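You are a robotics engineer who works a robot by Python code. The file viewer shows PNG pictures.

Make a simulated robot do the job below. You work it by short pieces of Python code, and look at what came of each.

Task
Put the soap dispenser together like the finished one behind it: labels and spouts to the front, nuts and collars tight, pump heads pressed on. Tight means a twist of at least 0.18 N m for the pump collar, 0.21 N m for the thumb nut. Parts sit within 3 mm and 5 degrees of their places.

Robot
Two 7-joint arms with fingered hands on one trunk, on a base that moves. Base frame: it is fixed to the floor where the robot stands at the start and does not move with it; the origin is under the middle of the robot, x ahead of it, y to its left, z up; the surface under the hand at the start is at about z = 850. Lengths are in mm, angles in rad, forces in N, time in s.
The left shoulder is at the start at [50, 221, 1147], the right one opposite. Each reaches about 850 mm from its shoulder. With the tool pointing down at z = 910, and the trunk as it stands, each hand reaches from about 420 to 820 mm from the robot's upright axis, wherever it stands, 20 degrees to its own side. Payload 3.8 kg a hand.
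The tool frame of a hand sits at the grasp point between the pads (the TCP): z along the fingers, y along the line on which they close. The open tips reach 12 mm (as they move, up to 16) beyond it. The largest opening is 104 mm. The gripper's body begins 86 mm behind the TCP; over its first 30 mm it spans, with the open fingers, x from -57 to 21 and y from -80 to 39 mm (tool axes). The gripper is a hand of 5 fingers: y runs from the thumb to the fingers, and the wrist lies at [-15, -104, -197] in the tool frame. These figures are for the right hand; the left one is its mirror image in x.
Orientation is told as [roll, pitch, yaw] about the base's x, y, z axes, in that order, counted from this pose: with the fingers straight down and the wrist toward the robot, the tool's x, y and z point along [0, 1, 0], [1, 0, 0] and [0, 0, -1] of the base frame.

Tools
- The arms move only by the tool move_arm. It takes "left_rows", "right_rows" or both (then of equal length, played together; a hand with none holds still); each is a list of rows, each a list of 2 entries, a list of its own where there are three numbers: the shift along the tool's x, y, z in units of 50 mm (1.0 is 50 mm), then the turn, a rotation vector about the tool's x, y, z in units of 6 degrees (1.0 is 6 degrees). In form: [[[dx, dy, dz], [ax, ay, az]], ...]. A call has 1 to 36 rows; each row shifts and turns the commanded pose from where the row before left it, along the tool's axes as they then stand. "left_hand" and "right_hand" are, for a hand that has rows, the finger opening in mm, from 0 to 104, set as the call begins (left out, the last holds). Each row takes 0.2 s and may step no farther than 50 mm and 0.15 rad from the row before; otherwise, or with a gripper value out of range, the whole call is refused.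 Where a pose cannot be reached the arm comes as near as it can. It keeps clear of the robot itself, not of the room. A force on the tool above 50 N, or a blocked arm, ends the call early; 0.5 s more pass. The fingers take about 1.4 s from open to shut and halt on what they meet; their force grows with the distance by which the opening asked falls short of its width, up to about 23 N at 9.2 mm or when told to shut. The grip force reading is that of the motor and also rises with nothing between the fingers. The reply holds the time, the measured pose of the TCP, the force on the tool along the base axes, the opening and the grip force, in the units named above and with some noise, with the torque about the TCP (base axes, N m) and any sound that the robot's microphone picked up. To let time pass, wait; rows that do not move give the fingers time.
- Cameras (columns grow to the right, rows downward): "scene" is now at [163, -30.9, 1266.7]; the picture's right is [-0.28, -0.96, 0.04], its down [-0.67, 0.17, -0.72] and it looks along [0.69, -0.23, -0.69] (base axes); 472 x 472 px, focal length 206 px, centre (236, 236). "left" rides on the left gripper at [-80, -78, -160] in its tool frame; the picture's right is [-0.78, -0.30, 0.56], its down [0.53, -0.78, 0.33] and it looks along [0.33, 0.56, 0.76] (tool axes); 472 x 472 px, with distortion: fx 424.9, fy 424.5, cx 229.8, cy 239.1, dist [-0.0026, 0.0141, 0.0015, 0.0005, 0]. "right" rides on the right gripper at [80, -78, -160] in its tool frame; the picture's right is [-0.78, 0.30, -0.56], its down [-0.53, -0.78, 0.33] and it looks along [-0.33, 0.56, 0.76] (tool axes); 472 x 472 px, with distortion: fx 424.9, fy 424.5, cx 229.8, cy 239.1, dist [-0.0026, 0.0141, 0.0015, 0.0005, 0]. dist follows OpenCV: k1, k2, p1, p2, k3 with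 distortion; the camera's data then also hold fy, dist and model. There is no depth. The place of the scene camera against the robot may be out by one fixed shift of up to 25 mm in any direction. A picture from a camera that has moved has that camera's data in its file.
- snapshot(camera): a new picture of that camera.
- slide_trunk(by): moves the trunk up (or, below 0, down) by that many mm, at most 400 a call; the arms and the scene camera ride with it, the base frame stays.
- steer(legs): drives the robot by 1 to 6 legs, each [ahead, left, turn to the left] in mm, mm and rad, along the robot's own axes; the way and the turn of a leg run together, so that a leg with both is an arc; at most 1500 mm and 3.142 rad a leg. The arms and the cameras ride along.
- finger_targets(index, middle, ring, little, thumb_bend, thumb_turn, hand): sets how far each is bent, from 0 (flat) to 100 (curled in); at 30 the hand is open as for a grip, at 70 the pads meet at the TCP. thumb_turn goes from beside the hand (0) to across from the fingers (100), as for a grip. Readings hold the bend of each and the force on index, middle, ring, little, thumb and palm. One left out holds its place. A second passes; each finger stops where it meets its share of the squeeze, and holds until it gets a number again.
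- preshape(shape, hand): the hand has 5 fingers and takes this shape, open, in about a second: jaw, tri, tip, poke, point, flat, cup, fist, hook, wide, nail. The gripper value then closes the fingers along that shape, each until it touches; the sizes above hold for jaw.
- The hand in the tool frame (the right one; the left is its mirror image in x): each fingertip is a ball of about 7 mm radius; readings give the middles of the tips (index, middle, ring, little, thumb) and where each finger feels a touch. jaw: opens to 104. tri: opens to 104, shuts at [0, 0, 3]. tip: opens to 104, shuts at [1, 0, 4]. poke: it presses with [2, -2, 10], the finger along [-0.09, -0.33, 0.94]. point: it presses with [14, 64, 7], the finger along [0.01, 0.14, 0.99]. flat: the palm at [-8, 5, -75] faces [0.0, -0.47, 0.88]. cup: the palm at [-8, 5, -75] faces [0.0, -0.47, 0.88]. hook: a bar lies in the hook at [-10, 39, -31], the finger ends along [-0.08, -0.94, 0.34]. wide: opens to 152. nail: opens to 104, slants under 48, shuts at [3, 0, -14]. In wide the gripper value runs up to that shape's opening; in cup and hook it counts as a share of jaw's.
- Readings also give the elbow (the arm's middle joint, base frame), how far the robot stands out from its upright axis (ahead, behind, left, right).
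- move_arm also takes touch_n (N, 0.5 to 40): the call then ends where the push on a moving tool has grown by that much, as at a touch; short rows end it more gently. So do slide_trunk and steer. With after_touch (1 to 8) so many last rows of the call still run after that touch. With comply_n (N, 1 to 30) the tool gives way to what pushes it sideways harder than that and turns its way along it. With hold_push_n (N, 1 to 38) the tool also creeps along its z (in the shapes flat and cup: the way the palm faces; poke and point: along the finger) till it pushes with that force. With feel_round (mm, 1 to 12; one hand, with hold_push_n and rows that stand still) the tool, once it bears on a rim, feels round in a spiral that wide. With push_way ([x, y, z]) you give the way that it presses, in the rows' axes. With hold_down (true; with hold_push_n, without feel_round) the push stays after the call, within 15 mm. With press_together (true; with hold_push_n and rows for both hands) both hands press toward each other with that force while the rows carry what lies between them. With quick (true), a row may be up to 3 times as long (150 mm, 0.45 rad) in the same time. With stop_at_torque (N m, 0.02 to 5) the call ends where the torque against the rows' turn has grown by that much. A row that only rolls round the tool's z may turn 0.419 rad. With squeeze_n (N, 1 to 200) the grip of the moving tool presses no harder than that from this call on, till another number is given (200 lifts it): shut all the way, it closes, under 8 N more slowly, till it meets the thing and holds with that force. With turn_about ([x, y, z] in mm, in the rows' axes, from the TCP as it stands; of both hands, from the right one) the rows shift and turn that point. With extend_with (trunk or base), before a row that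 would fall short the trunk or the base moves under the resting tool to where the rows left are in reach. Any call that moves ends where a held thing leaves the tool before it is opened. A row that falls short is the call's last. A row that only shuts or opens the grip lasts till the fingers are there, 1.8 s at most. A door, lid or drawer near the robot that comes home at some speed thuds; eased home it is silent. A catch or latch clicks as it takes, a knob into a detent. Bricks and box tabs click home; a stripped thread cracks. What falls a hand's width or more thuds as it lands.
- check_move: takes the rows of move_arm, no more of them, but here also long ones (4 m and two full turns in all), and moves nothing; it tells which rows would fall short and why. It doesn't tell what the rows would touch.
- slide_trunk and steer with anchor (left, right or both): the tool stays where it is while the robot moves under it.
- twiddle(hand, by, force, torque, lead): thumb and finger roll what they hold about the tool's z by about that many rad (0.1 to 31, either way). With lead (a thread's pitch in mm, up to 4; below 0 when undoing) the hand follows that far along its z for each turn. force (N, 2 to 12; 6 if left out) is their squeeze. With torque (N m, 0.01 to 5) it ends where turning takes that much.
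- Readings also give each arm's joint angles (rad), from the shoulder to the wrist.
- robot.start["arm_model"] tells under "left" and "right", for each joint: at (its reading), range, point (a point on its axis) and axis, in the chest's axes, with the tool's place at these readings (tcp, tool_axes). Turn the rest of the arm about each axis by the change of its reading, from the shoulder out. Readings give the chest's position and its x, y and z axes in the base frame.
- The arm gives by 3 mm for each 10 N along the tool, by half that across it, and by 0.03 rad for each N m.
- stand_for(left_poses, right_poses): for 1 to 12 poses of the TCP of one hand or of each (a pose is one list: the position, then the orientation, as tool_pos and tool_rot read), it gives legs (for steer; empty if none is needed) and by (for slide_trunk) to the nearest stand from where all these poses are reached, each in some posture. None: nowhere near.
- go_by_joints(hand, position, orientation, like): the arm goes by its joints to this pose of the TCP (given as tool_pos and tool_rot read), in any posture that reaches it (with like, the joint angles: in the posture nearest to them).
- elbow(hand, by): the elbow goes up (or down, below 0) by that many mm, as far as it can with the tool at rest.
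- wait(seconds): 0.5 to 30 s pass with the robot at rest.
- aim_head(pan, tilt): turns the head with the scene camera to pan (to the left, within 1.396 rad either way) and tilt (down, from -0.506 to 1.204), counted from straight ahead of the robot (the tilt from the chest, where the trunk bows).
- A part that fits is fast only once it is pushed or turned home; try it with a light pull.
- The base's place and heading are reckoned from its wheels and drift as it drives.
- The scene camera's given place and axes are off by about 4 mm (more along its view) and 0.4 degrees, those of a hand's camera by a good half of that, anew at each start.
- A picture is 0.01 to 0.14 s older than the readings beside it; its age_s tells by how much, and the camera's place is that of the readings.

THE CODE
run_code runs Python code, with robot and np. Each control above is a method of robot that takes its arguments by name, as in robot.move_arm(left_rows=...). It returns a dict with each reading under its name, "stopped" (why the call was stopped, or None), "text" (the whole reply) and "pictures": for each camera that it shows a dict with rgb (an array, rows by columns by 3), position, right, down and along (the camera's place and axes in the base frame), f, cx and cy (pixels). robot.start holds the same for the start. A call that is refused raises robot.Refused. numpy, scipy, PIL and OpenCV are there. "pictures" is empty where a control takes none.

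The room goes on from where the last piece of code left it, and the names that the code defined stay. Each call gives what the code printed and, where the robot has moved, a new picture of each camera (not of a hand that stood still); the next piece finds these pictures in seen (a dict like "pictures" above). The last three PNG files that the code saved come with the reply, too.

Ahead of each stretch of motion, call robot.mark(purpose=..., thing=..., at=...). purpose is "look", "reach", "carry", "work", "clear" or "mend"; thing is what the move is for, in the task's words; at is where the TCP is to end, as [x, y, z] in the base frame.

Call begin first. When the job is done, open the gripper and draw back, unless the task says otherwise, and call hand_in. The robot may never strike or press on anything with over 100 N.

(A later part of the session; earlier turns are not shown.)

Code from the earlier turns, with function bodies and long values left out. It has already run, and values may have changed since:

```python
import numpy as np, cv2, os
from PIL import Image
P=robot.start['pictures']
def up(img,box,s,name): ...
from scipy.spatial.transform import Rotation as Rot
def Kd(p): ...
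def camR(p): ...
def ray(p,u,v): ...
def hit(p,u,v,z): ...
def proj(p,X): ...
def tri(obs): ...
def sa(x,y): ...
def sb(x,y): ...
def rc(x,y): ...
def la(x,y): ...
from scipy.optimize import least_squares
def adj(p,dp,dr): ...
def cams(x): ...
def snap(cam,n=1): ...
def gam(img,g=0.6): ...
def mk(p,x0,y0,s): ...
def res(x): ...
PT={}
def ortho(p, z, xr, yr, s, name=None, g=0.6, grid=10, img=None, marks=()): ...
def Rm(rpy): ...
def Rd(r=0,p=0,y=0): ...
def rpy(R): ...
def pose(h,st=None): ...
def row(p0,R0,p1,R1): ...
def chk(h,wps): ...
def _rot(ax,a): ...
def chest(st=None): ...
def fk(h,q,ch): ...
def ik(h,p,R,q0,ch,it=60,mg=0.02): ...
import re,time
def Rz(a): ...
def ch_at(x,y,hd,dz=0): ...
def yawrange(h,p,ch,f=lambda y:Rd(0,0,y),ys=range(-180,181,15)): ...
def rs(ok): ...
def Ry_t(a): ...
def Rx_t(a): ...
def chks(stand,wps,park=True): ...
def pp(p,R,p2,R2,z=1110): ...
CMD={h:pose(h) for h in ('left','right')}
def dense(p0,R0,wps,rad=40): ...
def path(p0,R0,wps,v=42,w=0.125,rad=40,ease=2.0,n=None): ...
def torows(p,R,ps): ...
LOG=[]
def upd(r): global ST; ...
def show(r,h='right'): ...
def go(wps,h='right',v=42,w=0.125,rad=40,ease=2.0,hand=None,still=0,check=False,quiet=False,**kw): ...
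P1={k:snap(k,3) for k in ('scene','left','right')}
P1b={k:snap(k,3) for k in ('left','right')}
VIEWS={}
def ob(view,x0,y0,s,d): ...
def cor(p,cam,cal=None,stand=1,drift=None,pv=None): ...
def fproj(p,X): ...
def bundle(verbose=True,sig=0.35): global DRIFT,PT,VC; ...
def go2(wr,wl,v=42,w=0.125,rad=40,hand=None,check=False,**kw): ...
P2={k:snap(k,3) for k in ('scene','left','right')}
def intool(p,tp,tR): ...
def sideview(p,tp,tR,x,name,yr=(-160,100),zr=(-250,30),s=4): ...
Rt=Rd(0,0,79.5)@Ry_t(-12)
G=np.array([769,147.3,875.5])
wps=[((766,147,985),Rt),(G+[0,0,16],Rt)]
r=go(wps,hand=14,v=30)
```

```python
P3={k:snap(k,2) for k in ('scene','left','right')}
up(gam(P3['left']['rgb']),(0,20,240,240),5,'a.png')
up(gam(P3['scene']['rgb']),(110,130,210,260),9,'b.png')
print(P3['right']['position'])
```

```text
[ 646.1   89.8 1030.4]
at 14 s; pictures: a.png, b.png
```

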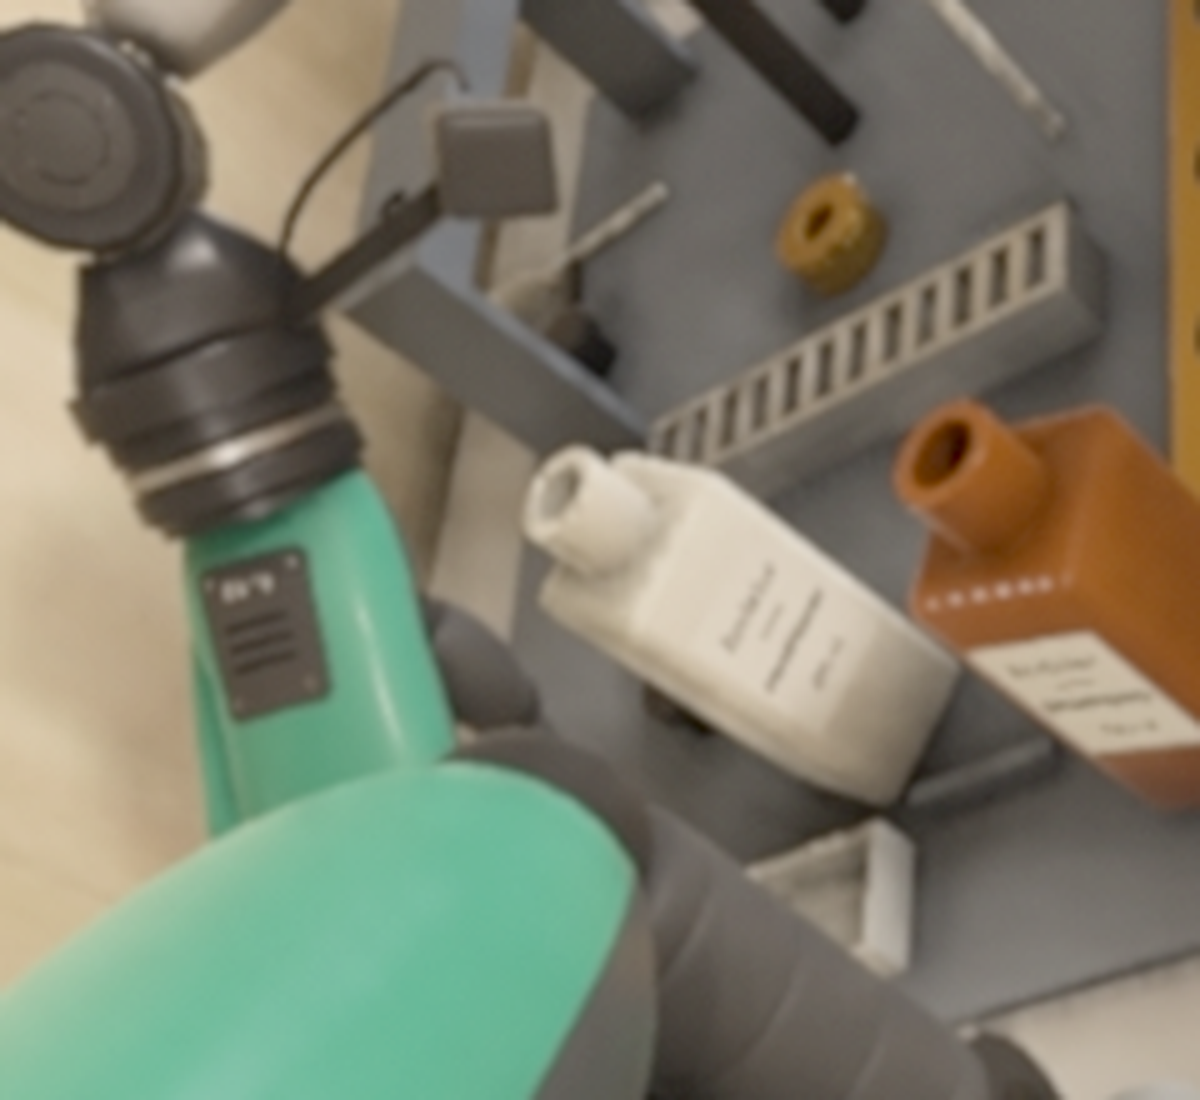

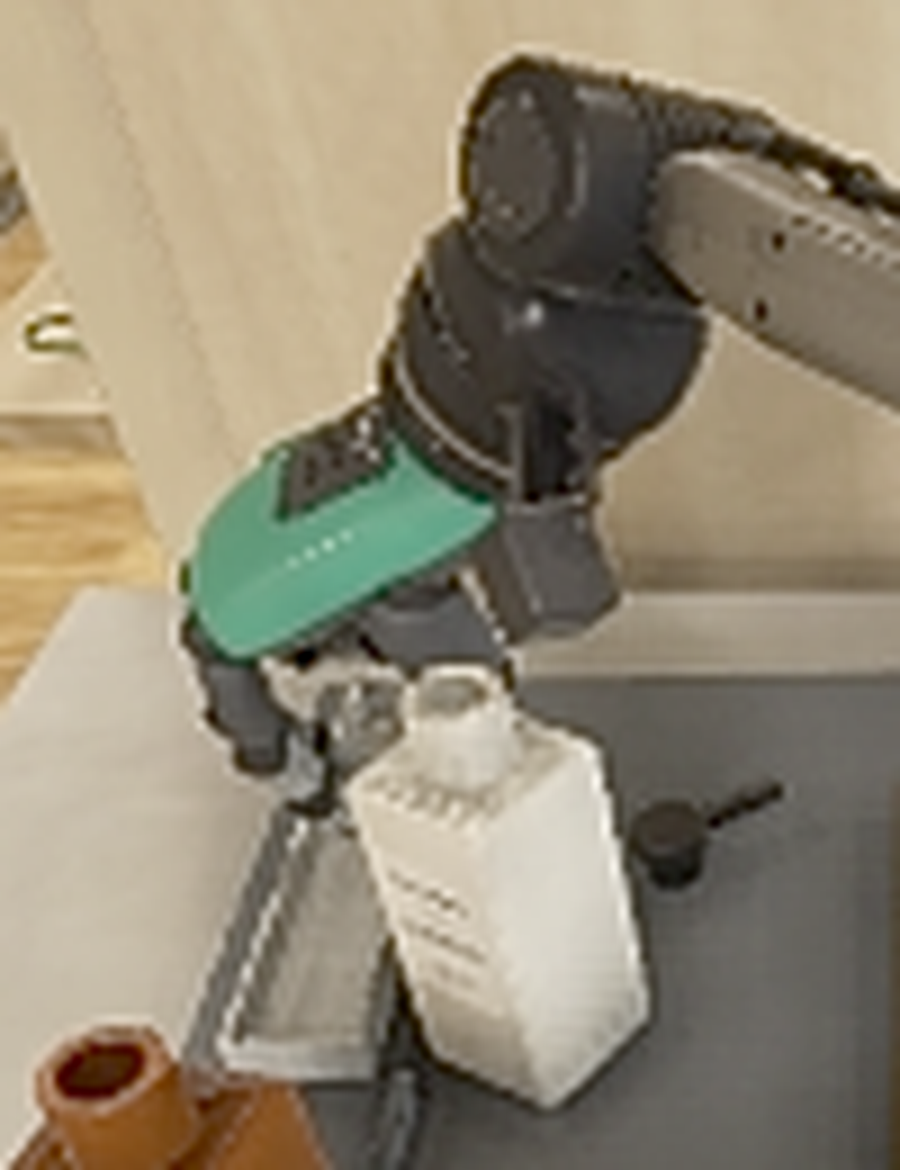

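```python
r=go([(G+[0,0,-6],Rt)],v=3,ease=0.5,touch_n=2.5); print(r['text'])
```

```text
t 16.5 stop: stopped in row 8 (right hand): the force on the tool changed by as much as was asked; the commanded pose now lies on the row's line, as far along as the tool got | pos [767.9, 147.3, 874.5] rpy [-12.1  -0.1  79.6] F [0.4, 0.2, 1.7] T [0.05, 0.02, -0.01] open 14.0 gf 0.0 ff [1.3, 0.0, 0.1, 0.0, 0.0, 0.0]
    right_touch : [[13.4, 13.3, 12.4], None, None, None, None]
    right joints allow a turn about the tool's z of : [2.094, 0.0]
    stopped in row 8 (right hand) : the force on the tool changed by as much as was asked; the commanded pose now lies on the row's line, as far along as the tool got
t: 16.5
left_tool_pos: [486.6, 470.6, 1097.8]
left_tool_rot: [-0.001, -0.003, -1.397]
left_force: [-0.3, -0.2, -0.2]
left_torque: [0.01, 0.0, 0.03]
left_opening: 0.2
left_grasp_force: 0.1
left_shape: fist
left_bend: [100.0, 100.0, 100.0, 100.0, 86.0, 85.0]
left_finger forces: [0.0, 0.0, 0.0, 0.0, 0.1, 0.1]
left_fingertips: [[-6.7, -6.4, -56.3], [7.7, -7.1, -58.3], [24.4, -9.5, -62.6], [37.4, -9.1, -66.1], [-19.8, 17.9, -19.4]]
left_joint angles: [1.182, 1.497, -0.586, 1.669, 2.199, -1.751, -1.042]
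left_elbow: [188.6, 592.0, 1147.0]
right_tool_pos: [767.9, 147.3, 874.5]
right_tool_rot: [-0.212, -0.002, 1.39]
right_force: [0.4, 0.2, 1.7]
right_torque: [0.05, 0.02, -0.01]
right_opening: 14.0
right_grasp_force: 0.0
right_shape: tri
right_bend: [65.0, 65.0, 95.0, 96.0, 64.0, 100.0]
right_finger forces: [1.3, 0.0, 0.1, 0.0, 0.0, 0.0]
right_fingertips: [[9.4, 14.5, 3.9], [-8.7, 13.7, 3.9], [-25.2, -7.3, -55.0], [-36.2, -8.0, -61.9], [0.0, -14.7, 3.3]]
right_touch: [[13.4, 13.3, 12.4], -, -, -, -]
right_joint angles: [1.511, -0.042, -1.333, 0.524, 1.682, -0.967, -1.052]
right_elbow: [429.3, -98.3, 1096.6]
right joints allow a turn about the tool's z of: [2.094, 0.0]
trunk travel left (down, up): [-226.0, 230.0]
robot x, y, heading: [95.1, 81.7, -0.002]
stands out: [725.0, 384.0, 567.0, 358.0]
chest position: [103.6, 80.3, 1153.1]
chest axes: [[0.9902, 0.0014, -0.1395], [-0.0014, 1.0, -0.0001], [0.1395, 0.0003, 0.9902]]
head pan, tilt: [-0.288, 0.628]
stopped in row 8 (right hand): the force on the tool changed by as much as was asked; the commanded pose now lies on the row's line, as far along as the tool got
at 17 s; pictures: scene, right
```

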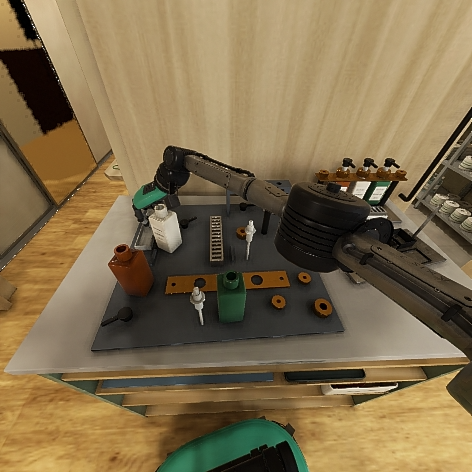

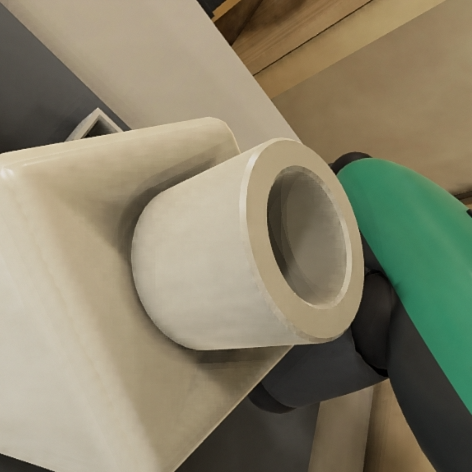

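```python
def go(wps,h='right',v=42,w=0.125,rad=40,ease=2.0,hand=None,still=0,check=False,quiet=False,**kw):
    p,R=CMD[h]; ps=path(p,R,wps,v,w,rad,ease); ps+= [ps[-1]]*still
    rows=torows(p,R,ps)
    if check:
        t=robot.check_move(**{h+'_rows':rows if len(rows)<=36 else torows(p,R,ps[1::2]+[ps[-1]])})['text']
        t=' | '.join(l for l in t.split('\n') if 'fingertips' not in l); print(len(rows),'rows:',t); return 'fall short' not in t
    for i in range(0,len(rows),36):
        a={h+'_rows':rows[i:i+36],**kw}
        if hand is not None and i==0: a[h+'_hand']=hand
        r=upd(robot.move_arm(**a))
        if r['stopped']: break
    if any(k in kw for k in ('comply_n',)): CMD[h]=pose(h)
    elif 'hold_push_n' in kw:
        pm,_=pose(h); pc,Rc=ps[-1]; way=Rc@np.array(kw.get('push_way',[0,0,1]),float); way/=np.linalg.norm(way)
        CMD[h]=(pm if 'feel_round' in kw else pc+way*(way@(pm-pc)),Rc)
    elif r['stopped']:
        m=re.search(r'row (\d+)',r['stopped'])
        if m and "row's line" in r['stopped']:
            k=min(i+int(m.group(1))-1,len(ps)-1); a0=ps[k-1] if k>0 else (p,R); d=ps[k][0]-a0[0]; pm,Rmm=pose(h)
            if np.linalg.norm(d)>1e-3:
                t=(pm-a0[0])@d/(d@d); CMD[h]=(a0[0]+t*d,a0[1]@Rot.from_rotvec(np.clip(t,-2,1)*Rot.from_matrix(a0[1].T@ps[k][1]).as_rotvec()).as_matrix())
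            else: CMD[h]=(a0[0],Rmm)
        else: CMD[h]=pose(h)
    else: CMD[h]=ps[-1]
    if not quiet: show(r,h)
    return r
def show(r,h='right'):
    print('t',r.get('t'),'stop:',r['stopped'],'| pos',r.get(h+'_tool_pos'),'rpy',np.degrees(r.get(h+'_tool_rot')),'cmd',CMD[h][0],'F',r.get(h+'_force'),'T',r.get(h+'_torque'),'open',r.get(h+'_opening'),'gf',r.get(h+'_grasp_force'),'ff',r.get(h+'_finger forces'))
    known=set(robot.start.keys())
    for k,v in r.items():
        if k not in known and 'joints allow' not in k and not k.startswith('stopped in'): print('   ',k,':',v)
ZERO=[[0,0,0],[0,0,0]]
def grip(o,h='right',n=1,**kw):
    r=upd(robot.move_arm(**{h+'_rows':[ZERO]*n,h+'_hand':o},**kw)); show(r,h); print('    tips',r[h+'_fingertips']); return r
CMD['right']=(np.array([769,147.3,874.5]),Rt)
robot.mark(purpose='reach',thing='drip tray',at=[769,147.3,876])
r=go([((769,147.3,876),Rt)],hand=0,still=4,squeeze_n=12); print(r['right_fingertips'])
```

```text
t 18.0 stop: None | pos [768.6, 146.9, 877.1] rpy [-12.1  -0.1  79.6] cmd [769.  147.3 876. ] F [-0.3, 0.1, -0.1] T [0.01, 0.0, 0.02] open 0.0 gf 12.2 ff [4.9, 5.7, 0.0, 0.0, 10.6, 0.0]
    left_mean force : [0.28, 0.27, -0.13]
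    right_mean force : [-0.1, 0.0, 0.39]
    right_touch : [[8.8, 2.1, 2.5], [-7.9, 1.7, 5.4], None, None, [-0.3, -2.5, 3.1]]
[[9.4, 6.1, 4.3], [-8.7, 5.8, 3.2], [-24.7, -7.3, -61.2], [-36.0, -7.8, -66.3], [-0.5, -7.5, 2.8]]
at 18 s; pictures: scene, right
```

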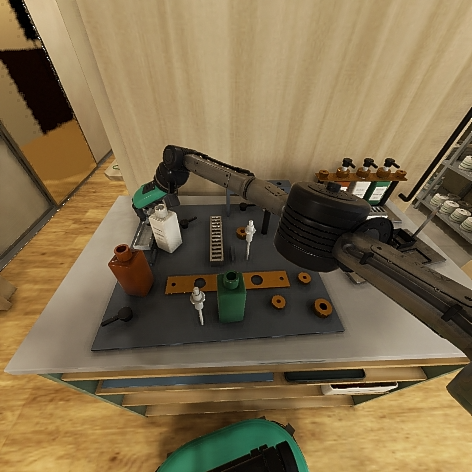

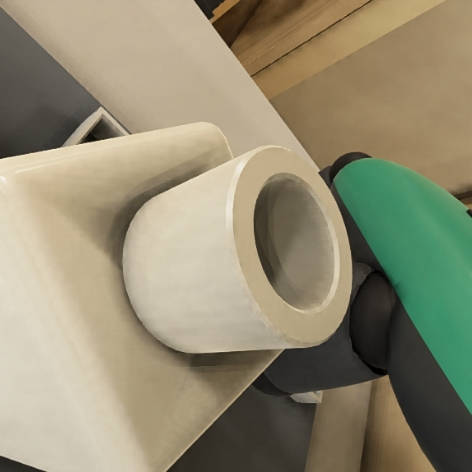

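```python
robot.mark(purpose='carry',thing='drip tray',at=[457,-450,876])
r=go([((768,149,930),Rt),((752,152,1025),Rt)],v=25)
P4={k:snap(k,2) for k in ('right',)}
```

```text
t 20.8 stop: None | pos [750.1, 151.1, 1024.6] rpy [-12.1  -0.1  79.6] cmd [ 752.  152. 1025.] F [-0.3, 0.7, -0.6] T [0.0, -0.01, -0.02] open 0.0 gf 12.1 ff [5.1, 5.0, 0.0, 0.0, 10.6, 0.1]
    right_touch : [[8.3, 1.8, 3.3], [-7.9, 1.7, 5.5], None, None, [-0.5, -0.9, 4.0]]
at 21 s; pictures: scene, right
```

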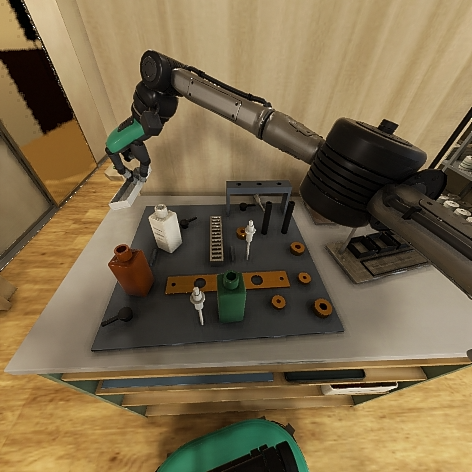

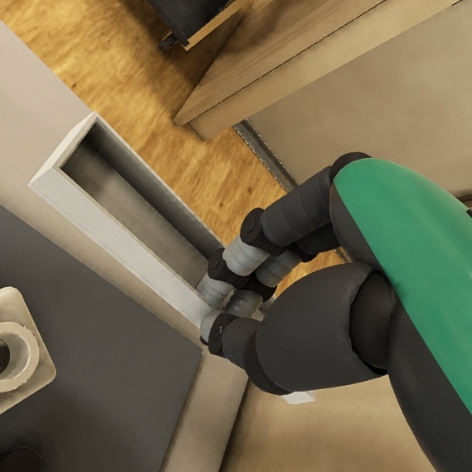

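```python
def zoom(p,box,s,name,curves=(),g=0.6,col=(255,0,0)):
    x0,y0,x1,y1=box
    im=cv2.resize(gam(p['rgb'],g)[y0:y1,x0:x1],None,fx=s,fy=s,interpolation=cv2.INTER_CUBIC).copy()
    for cv_ in curves:
        uv=(fproj(p,np.atleast_2d(cv_))-[x0,y0]+.5)*s-.5
        if len(uv)==1: cv2.drawMarker(im,tuple(int(round(a)) for a in uv[0]),col,cv2.MARKER_CROSS,14,1)
        else: cv2.polylines(im,[np.round(uv*16).astype(np.int32)],False,col,1,cv2.LINE_AA,4)
    if name: Image.fromarray(im).save(name)
    return im
def box(sx,sy,z0,z1,c=(0,0)):
    q=np.array([[1,1],[1,-1],[-1,-1],[-1,1],[1,1]])*[sx/2,sy/2]+c
    cs=[np.c_[q,np.full(5,z0)],np.c_[q,np.full(5,z1)]]
    return cs+[np.array([[*a,z0],[*a,z1]]) for a in q[:4]]
def circ(c,r,n=40):
    a=np.linspace(0,2*np.pi,n+1); return np.array(c,float)+r*np.c_[np.cos(a),np.sin(a),0*a]
def xf(cs,p,R): return [c_@R.T+p for c_ in cs]
def C(cam,n=2): return cor(snap(cam,n),cam)
pR=cor(P4['right'],'right'); pS=C('scene'); pL=C('left')
# tray expected, as it stood relative to the hand
trayR=Rz(-10.5); trayP=np.array([766.5,166.7,857])+ (np.array([751,151.5,1024.8])-[768.8,147.1,876.5])
TRAY=box(179,40,0,19)
zoom(pR,(10,90,330,420),3.8,'a.png',xf(TRAY,trayP,trayR))
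zoom(pS,(90,130,180,230),11,'b.png',xf(TRAY,trayP,trayR))
zoom(pL,(0,60,200,260),5,'c.png',xf(TRAY,trayP,trayR))
```

```text
at 21 s; pictures: a.png, b.png, c.png
```

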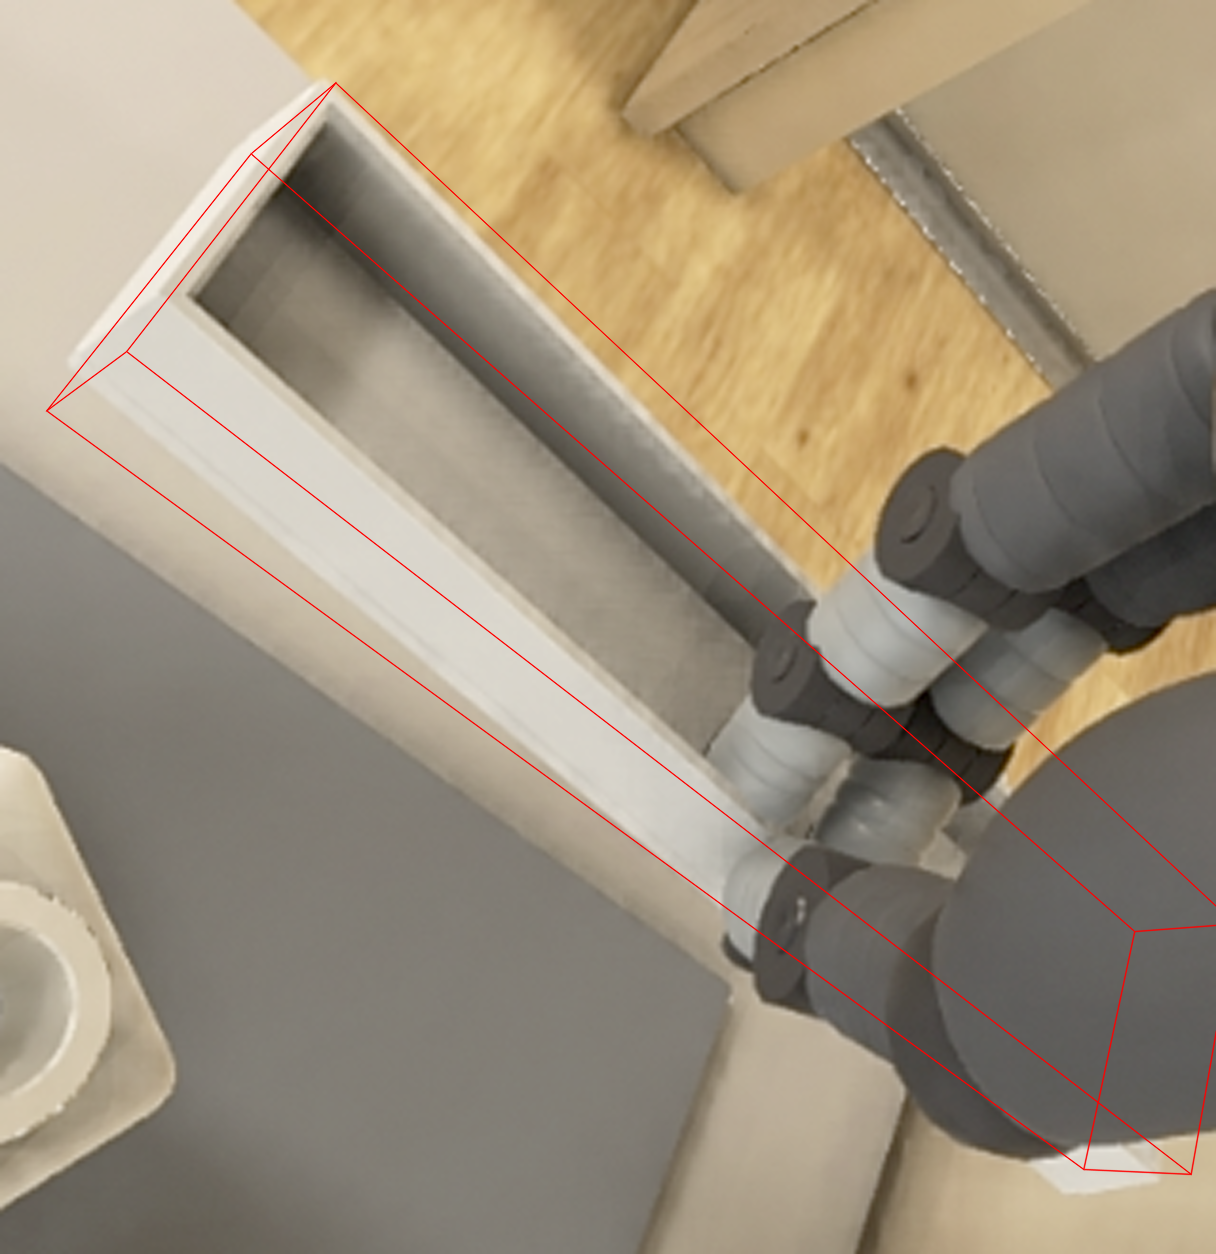

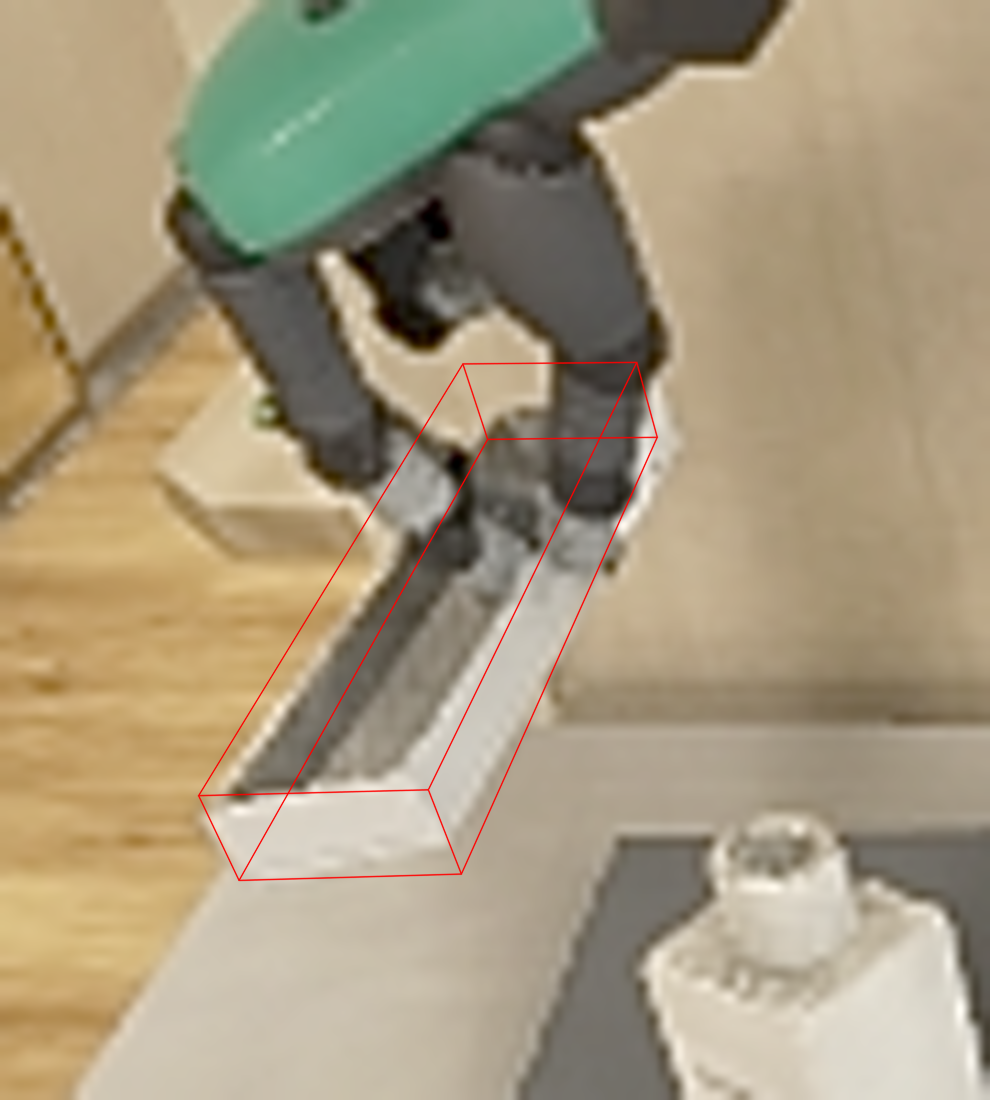

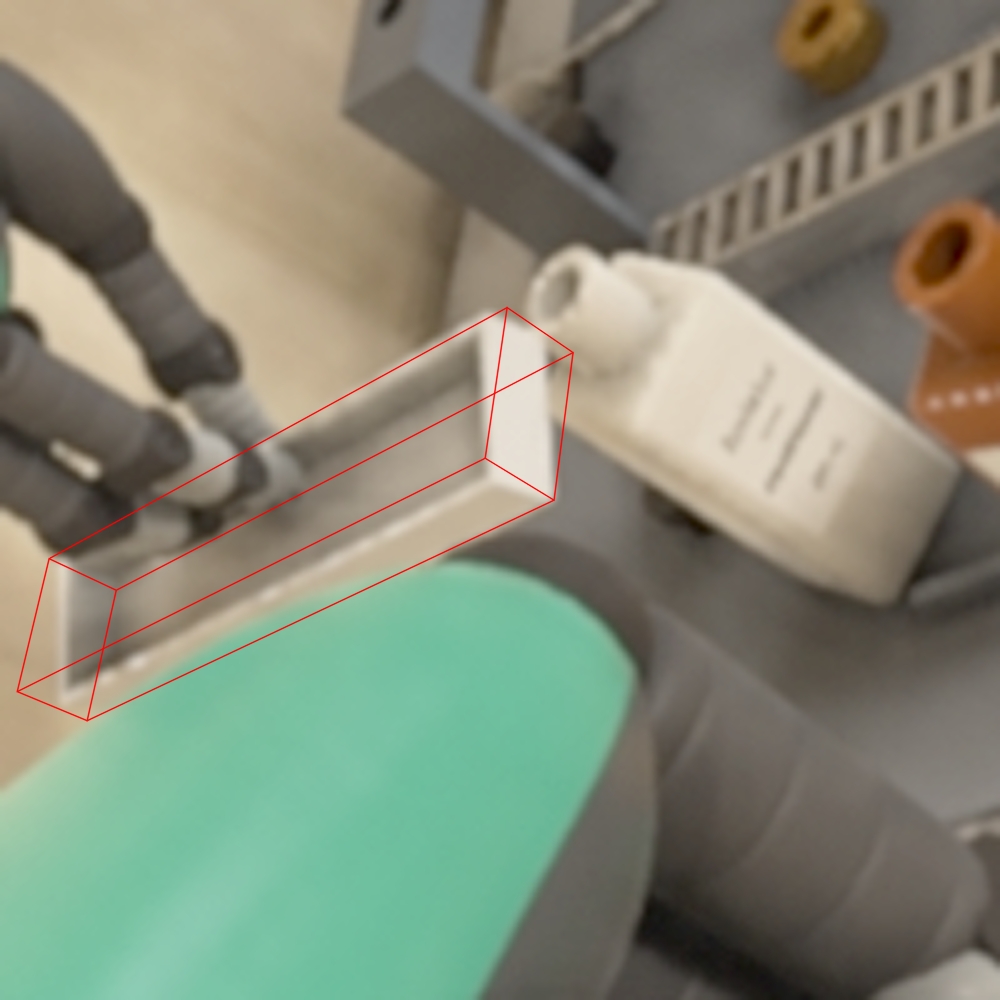

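```python
def fitpose(model,obs,p0,R0,x0=(),prior=None,pr=True):
    # model(extra)-> dict of points; obs: list of (pic,name,u,v,sig)
    def un(x): return p0+x[:3],Rot.from_rotvec(x[3:6]).as_matrix()@R0,x[6:]
    def rs_(x):
        p,R,e=un(x); m=model(e)
        r=[(fproj(pic,R@m[k]+p)[0]-[u,v])/s for pic,k,u,v,s in obs]
        if prior: r.append(prior(p,R,e))
        return np.concatenate(r)
    s=least_squares(rs_,np.r_[np.zeros(6),x0],x_scale='jac',loss='soft_l1',f_scale=2)
    p,R,e=un(s.x)
    if pr: print('pose',p,Rot.from_matrix(R).as_euler('xyz',degrees=True),e,'res',s.fun[:2*len(obs)])
    return p,R,e
def O(pic,x0,y0,s,d,sig=0.5): return [(pic,k,x0+x/s-.5,y0+y/s-.5,sig) for k,(x,y) in d.items()]
def boxm(e):
    Lx,W,H=e
    return {a+b+c_:np.array([sa_*Lx/2,sb_*W/2,z]) for a,sa_ in (('n',-1),('f',1)) for b,sb_ in (('l',1),('r',-1)) for c_,z in (('t',H),('b',0))}
obs=O(pR,10,90,3.8,{'nlt':(329,79),'nrt':(167,295),'nrb':(66,360),'frt':(1160,1178),'frb':(1066,1194)})+O(pL,0,60,5,{'nlt':(486,471),'nrt':(483,318),'nlb':(553,500),'frt':(58,562),'flt':(62,698)},1.5)+O(pS,90,130,11,{'nlt':(203,812),'nlb':(243,882),'nrb':(445,838)},1)
tp,tR,e=fitpose(boxm,obs,trayP,trayR,[179,40,19],lambda p,R,e:(e-[179,40,19])/[1,.7,1.5])
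zoom(pR,(10,90,330,420),3.8,'a.png',xf(box(e[0],e[1],0,e[2]),tp,tR))
# the tool pose that belongs to a right-camera picture
CAMT=np.array([80,-78,-160.])
data=[(robot.start,P['right']),(LOG[1],P1['right']),(LOG[2],P1b['right']),(LOG[4],P2['right']),(LOG[5],P3['right']),(LOG[-1],P4['right'])]
for st,p in data:
    a,R=pose('right',st); print(R.T@(p['position']-a),np.round((R.T@camR(p)).T.ravel(),4).tolist())
```

```text
pose [ 746.5  168.7 1005.3] [-12.1   3.  -12.2] [179.3  39.1  15.9] res [ 0.2 -0.4 -0.7 -1.2  1.1  2.3  0.2  0.3 -0.2 -0.2  1.3  0.3  0.8 -1.4  0.5 -0.9  1.3 -0.2  0.6  0.2 -1.1 -0.1 -0.2 -0.  -0.6  0.4]
[  80.   -78.1 -158.6] [-0.7771, 0.2941, -0.5564, -0.5332, -0.7772, 0.334, -0.3342, 0.5563, 0.7608]
[  80.8  -76.5 -159. ] [-0.776, 0.2964, -0.5568, -0.5354, -0.7762, 0.3329, -0.3335, 0.5564, 0.761]
[  80.8  -76.7 -158.8] [-0.7759, 0.2958, -0.5573, -0.5355, -0.7758, 0.3338, -0.3336, 0.5574, 0.7603]
[  80.7  -78.5 -160.8] [-0.7757, 0.2979, -0.5564, -0.5363, -0.7759, 0.3323, -0.3327, 0.5561, 0.7616]
[  79.3  -77.5 -158. ] [-0.7774, 0.2962, -0.5548, -0.5338, -0.7773, 0.333, -0.3326, 0.5551, 0.7624]
[  80.6  -76.9 -160.2] [-0.7768, 0.2962, -0.5558, -0.5343, -0.7772, 0.3325, -0.3334, 0.5552, 0.762]
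at 21 s; pictures: a.png
```

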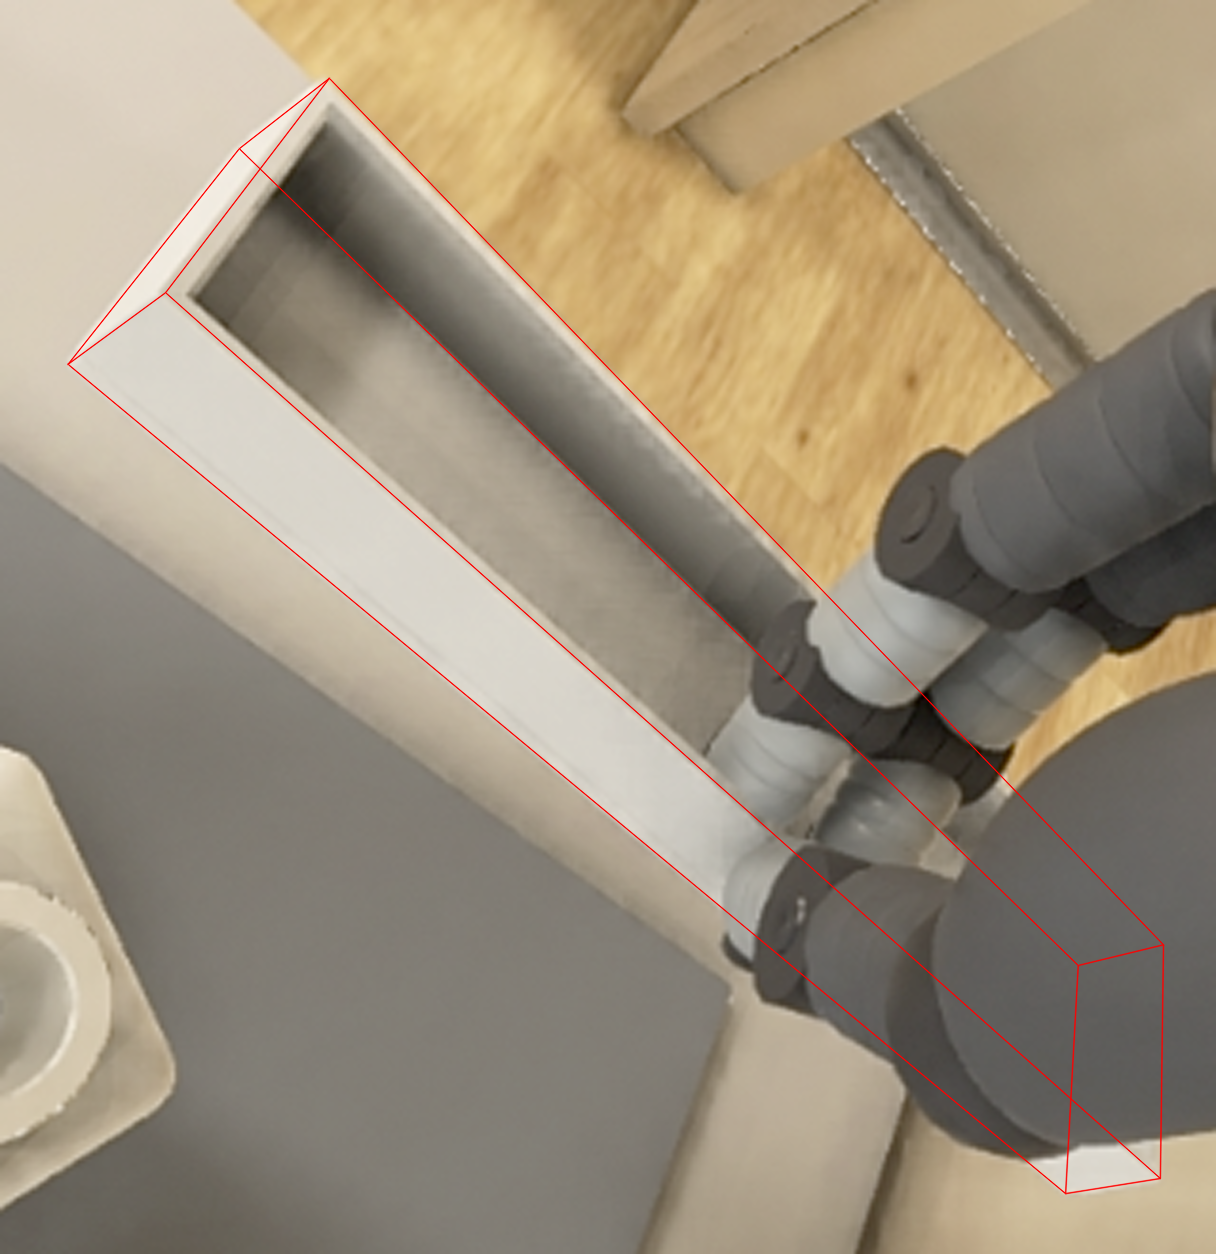

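```python
CAMT=np.mean([pose('right',st)[1].T@(p['position']-pose('right',st)[0]) for st,p in data],0)
CAMR=Rot.from_matrix([pose('right',st)[1].T@camR(p) for st,p in data]).mean().as_matrix()
def toolof(praw):
    R=camR(praw)@CAMR.T; return np.array(praw['position'])-R@CAMT,R
def C(cam,n=2):
    raw=snap(cam,n); p=cor(raw,cam); p['raw']=raw
    if cam=='right': p['tool']=toolof(raw)
    return p
def inhand(tool,p,R): return tool[1].T@(p-tool[0]),tool[1].T@R
def toolfor(ih,p,R):
    Rt_=R@ih[1].T; return np.array(p,float)-Rt_@ih[0],Rt_
IH=inhand(toolof(P4['right']),tp,tR)
for k in ('frame FL','frame BL','frame BR','base FL','base BL','pock3 BR'): print(k,PT[k])
hp,hR=toolfor(IH,(476,-444,858+45),Rz(-90)); print(hp,np.degrees(rpy(hR)))
wps=[((600,-120,1040),Rd(0,-5,45)@Ry_t(-13),150),((hp[0],hp[1],1035),hR,50),(hp,hR)]
if go(wps,check=True): r=go(wps); print(r['right_joint angles'],r['right_elbow'])
```

```text
frame FL [ 453.3 -351.1  866.8]
frame BL [ 499.1 -352.2  865.1]
frame BR [ 497.  -534.7  865.9]
base FL [ 448.1 -299.8  861.9]
base BL [ 575.8 -300.9  861.5]
pock3 BR [ 563.6 -536.   883.1]
[ 455.9 -449.8  919.6] [-15.6 -12.1   1.9]
21 rows: every row is in reach
t 25.5 stop: None | pos [455.3, -447.8, 918.6] rpy [-15.6 -12.2   2.1] cmd [ 455.9 -449.8  919.6] F [-0.1, -0.2, -0.6] T [0.04, -0.02, 0.04] open 0.0 gf 11.3 ff [5.0, 5.3, 0.1, 0.0, 10.7, 0.1]
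    right_touch : [[9.1, 1.8, 1.6], [-7.1, 1.1, 4.9], None, None, [0.1, -0.9, 3.6]]
[1.73, 2.234, -1.785, 2.231, 1.068, -0.572, 0.133] [-12.9, -388.7, 1140.2]
at 25 s; pictures: scene, right
```

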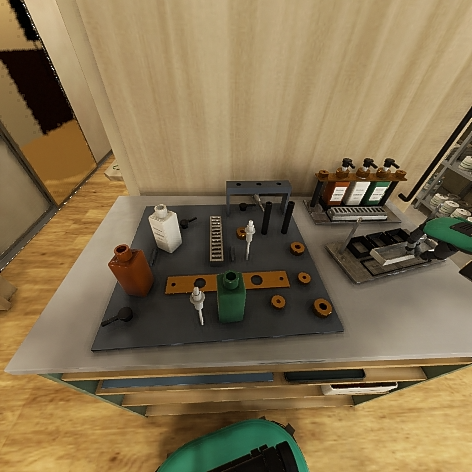

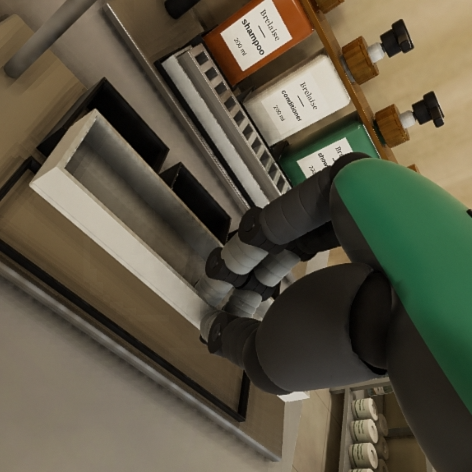

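```python
pR=C('right',3); pS=C('scene',2); print(pR['tool'][0],np.degrees(rpy(pR['tool'][1])),CMD['right'][0])
P5={'right':pR['raw'],'scene':pS['raw']}
tp=pR['tool'][0]+pR['tool'][1]@IH[0]; tR=pR['tool'][1]@IH[1]
cs=xf(box(e[0],e[1],0,e[2]),tp,tR)
zoom(pR,(0,0,236,270),5,'a.png',cs,g=0.5)
zoom(pR,(130,290,330,472),6,'b.png',cs,g=0.5)
zoom(pR,(140,0,472,220),3.8,'c.png',g=0.6)
```

```text
[ 454.4 -448.8  918.6] [-15.6 -12.    2. ] [ 455.9 -449.8  919.6]
at 25 s; pictures: a.png, b.png, c.png
```

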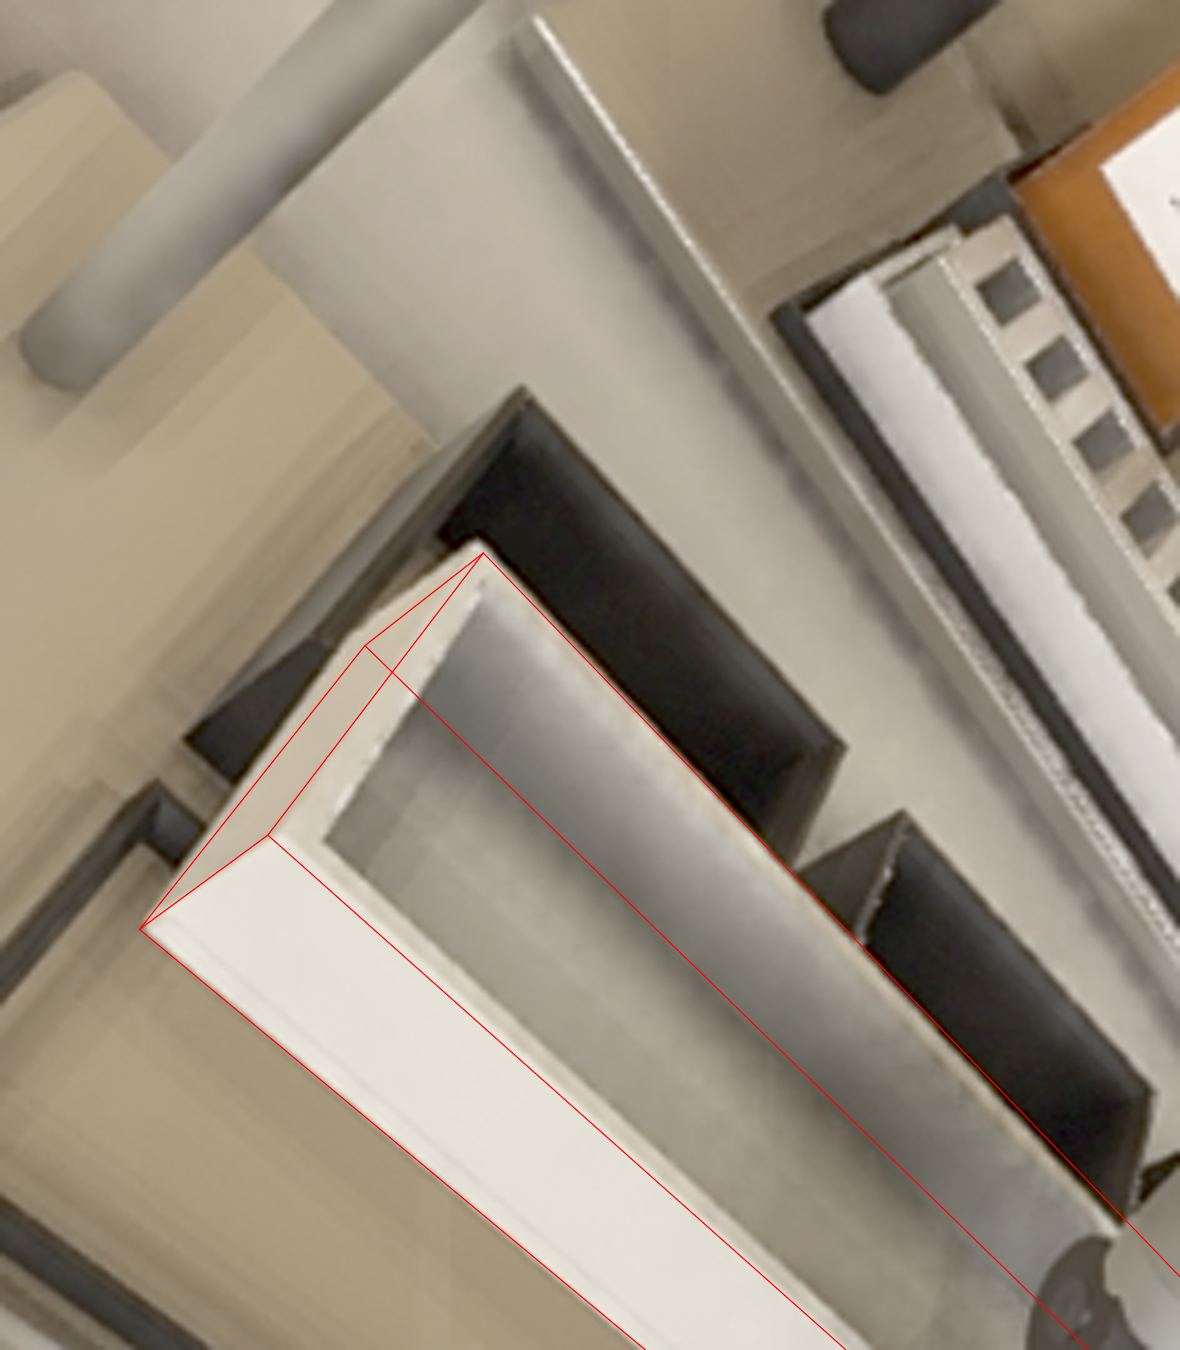

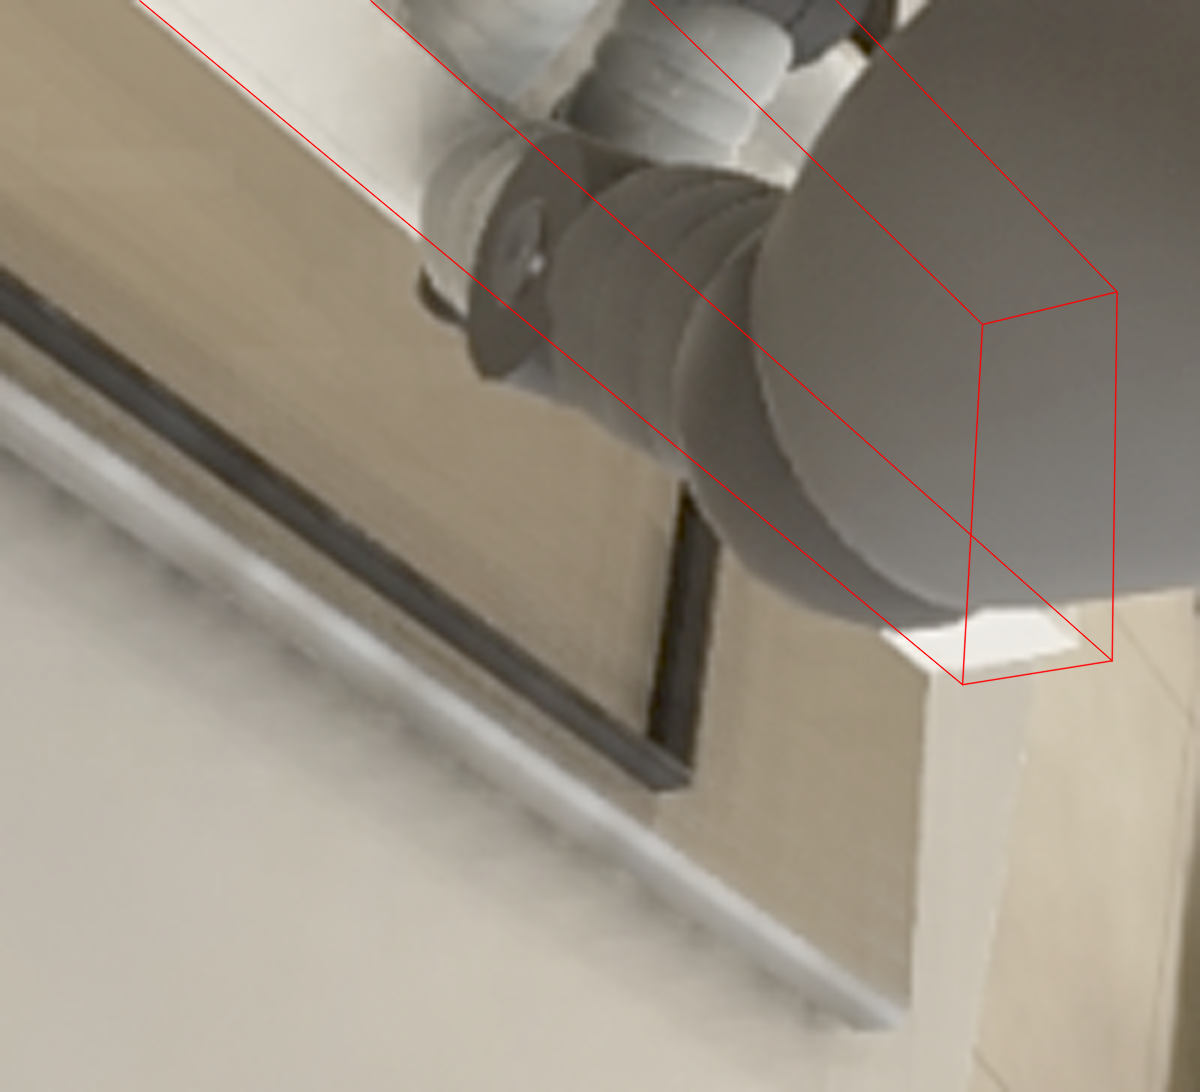

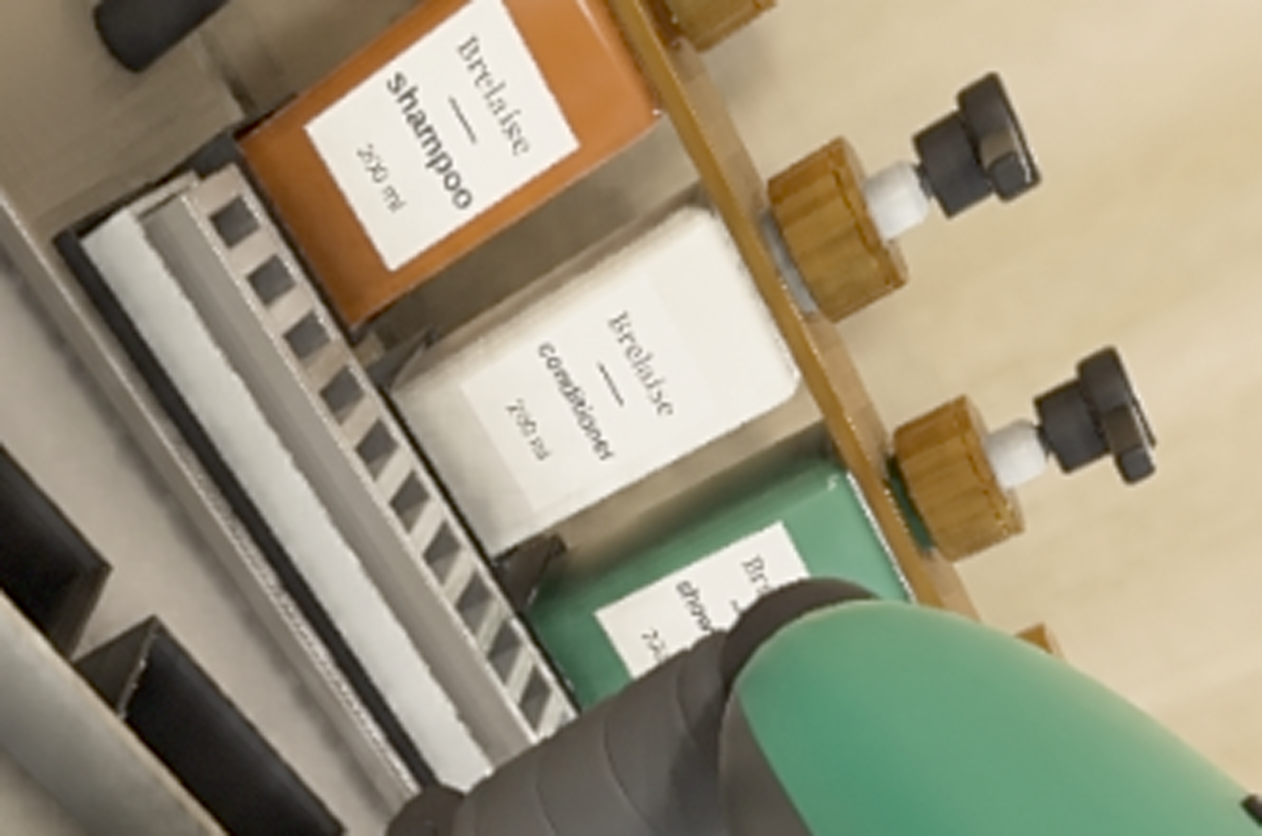

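```python
zoom(VC['R1'],(55,300,255,472),6.5,'a.png',g=0.5)
zoom(VC['R1'],(240,400,400,472),7,'b.png',g=0.5)
zoom(pS,(315,200,472,300),8,'c.png',g=0.6)
```

```text
at 25 s; pictures: a.png, b.png, c.png
```

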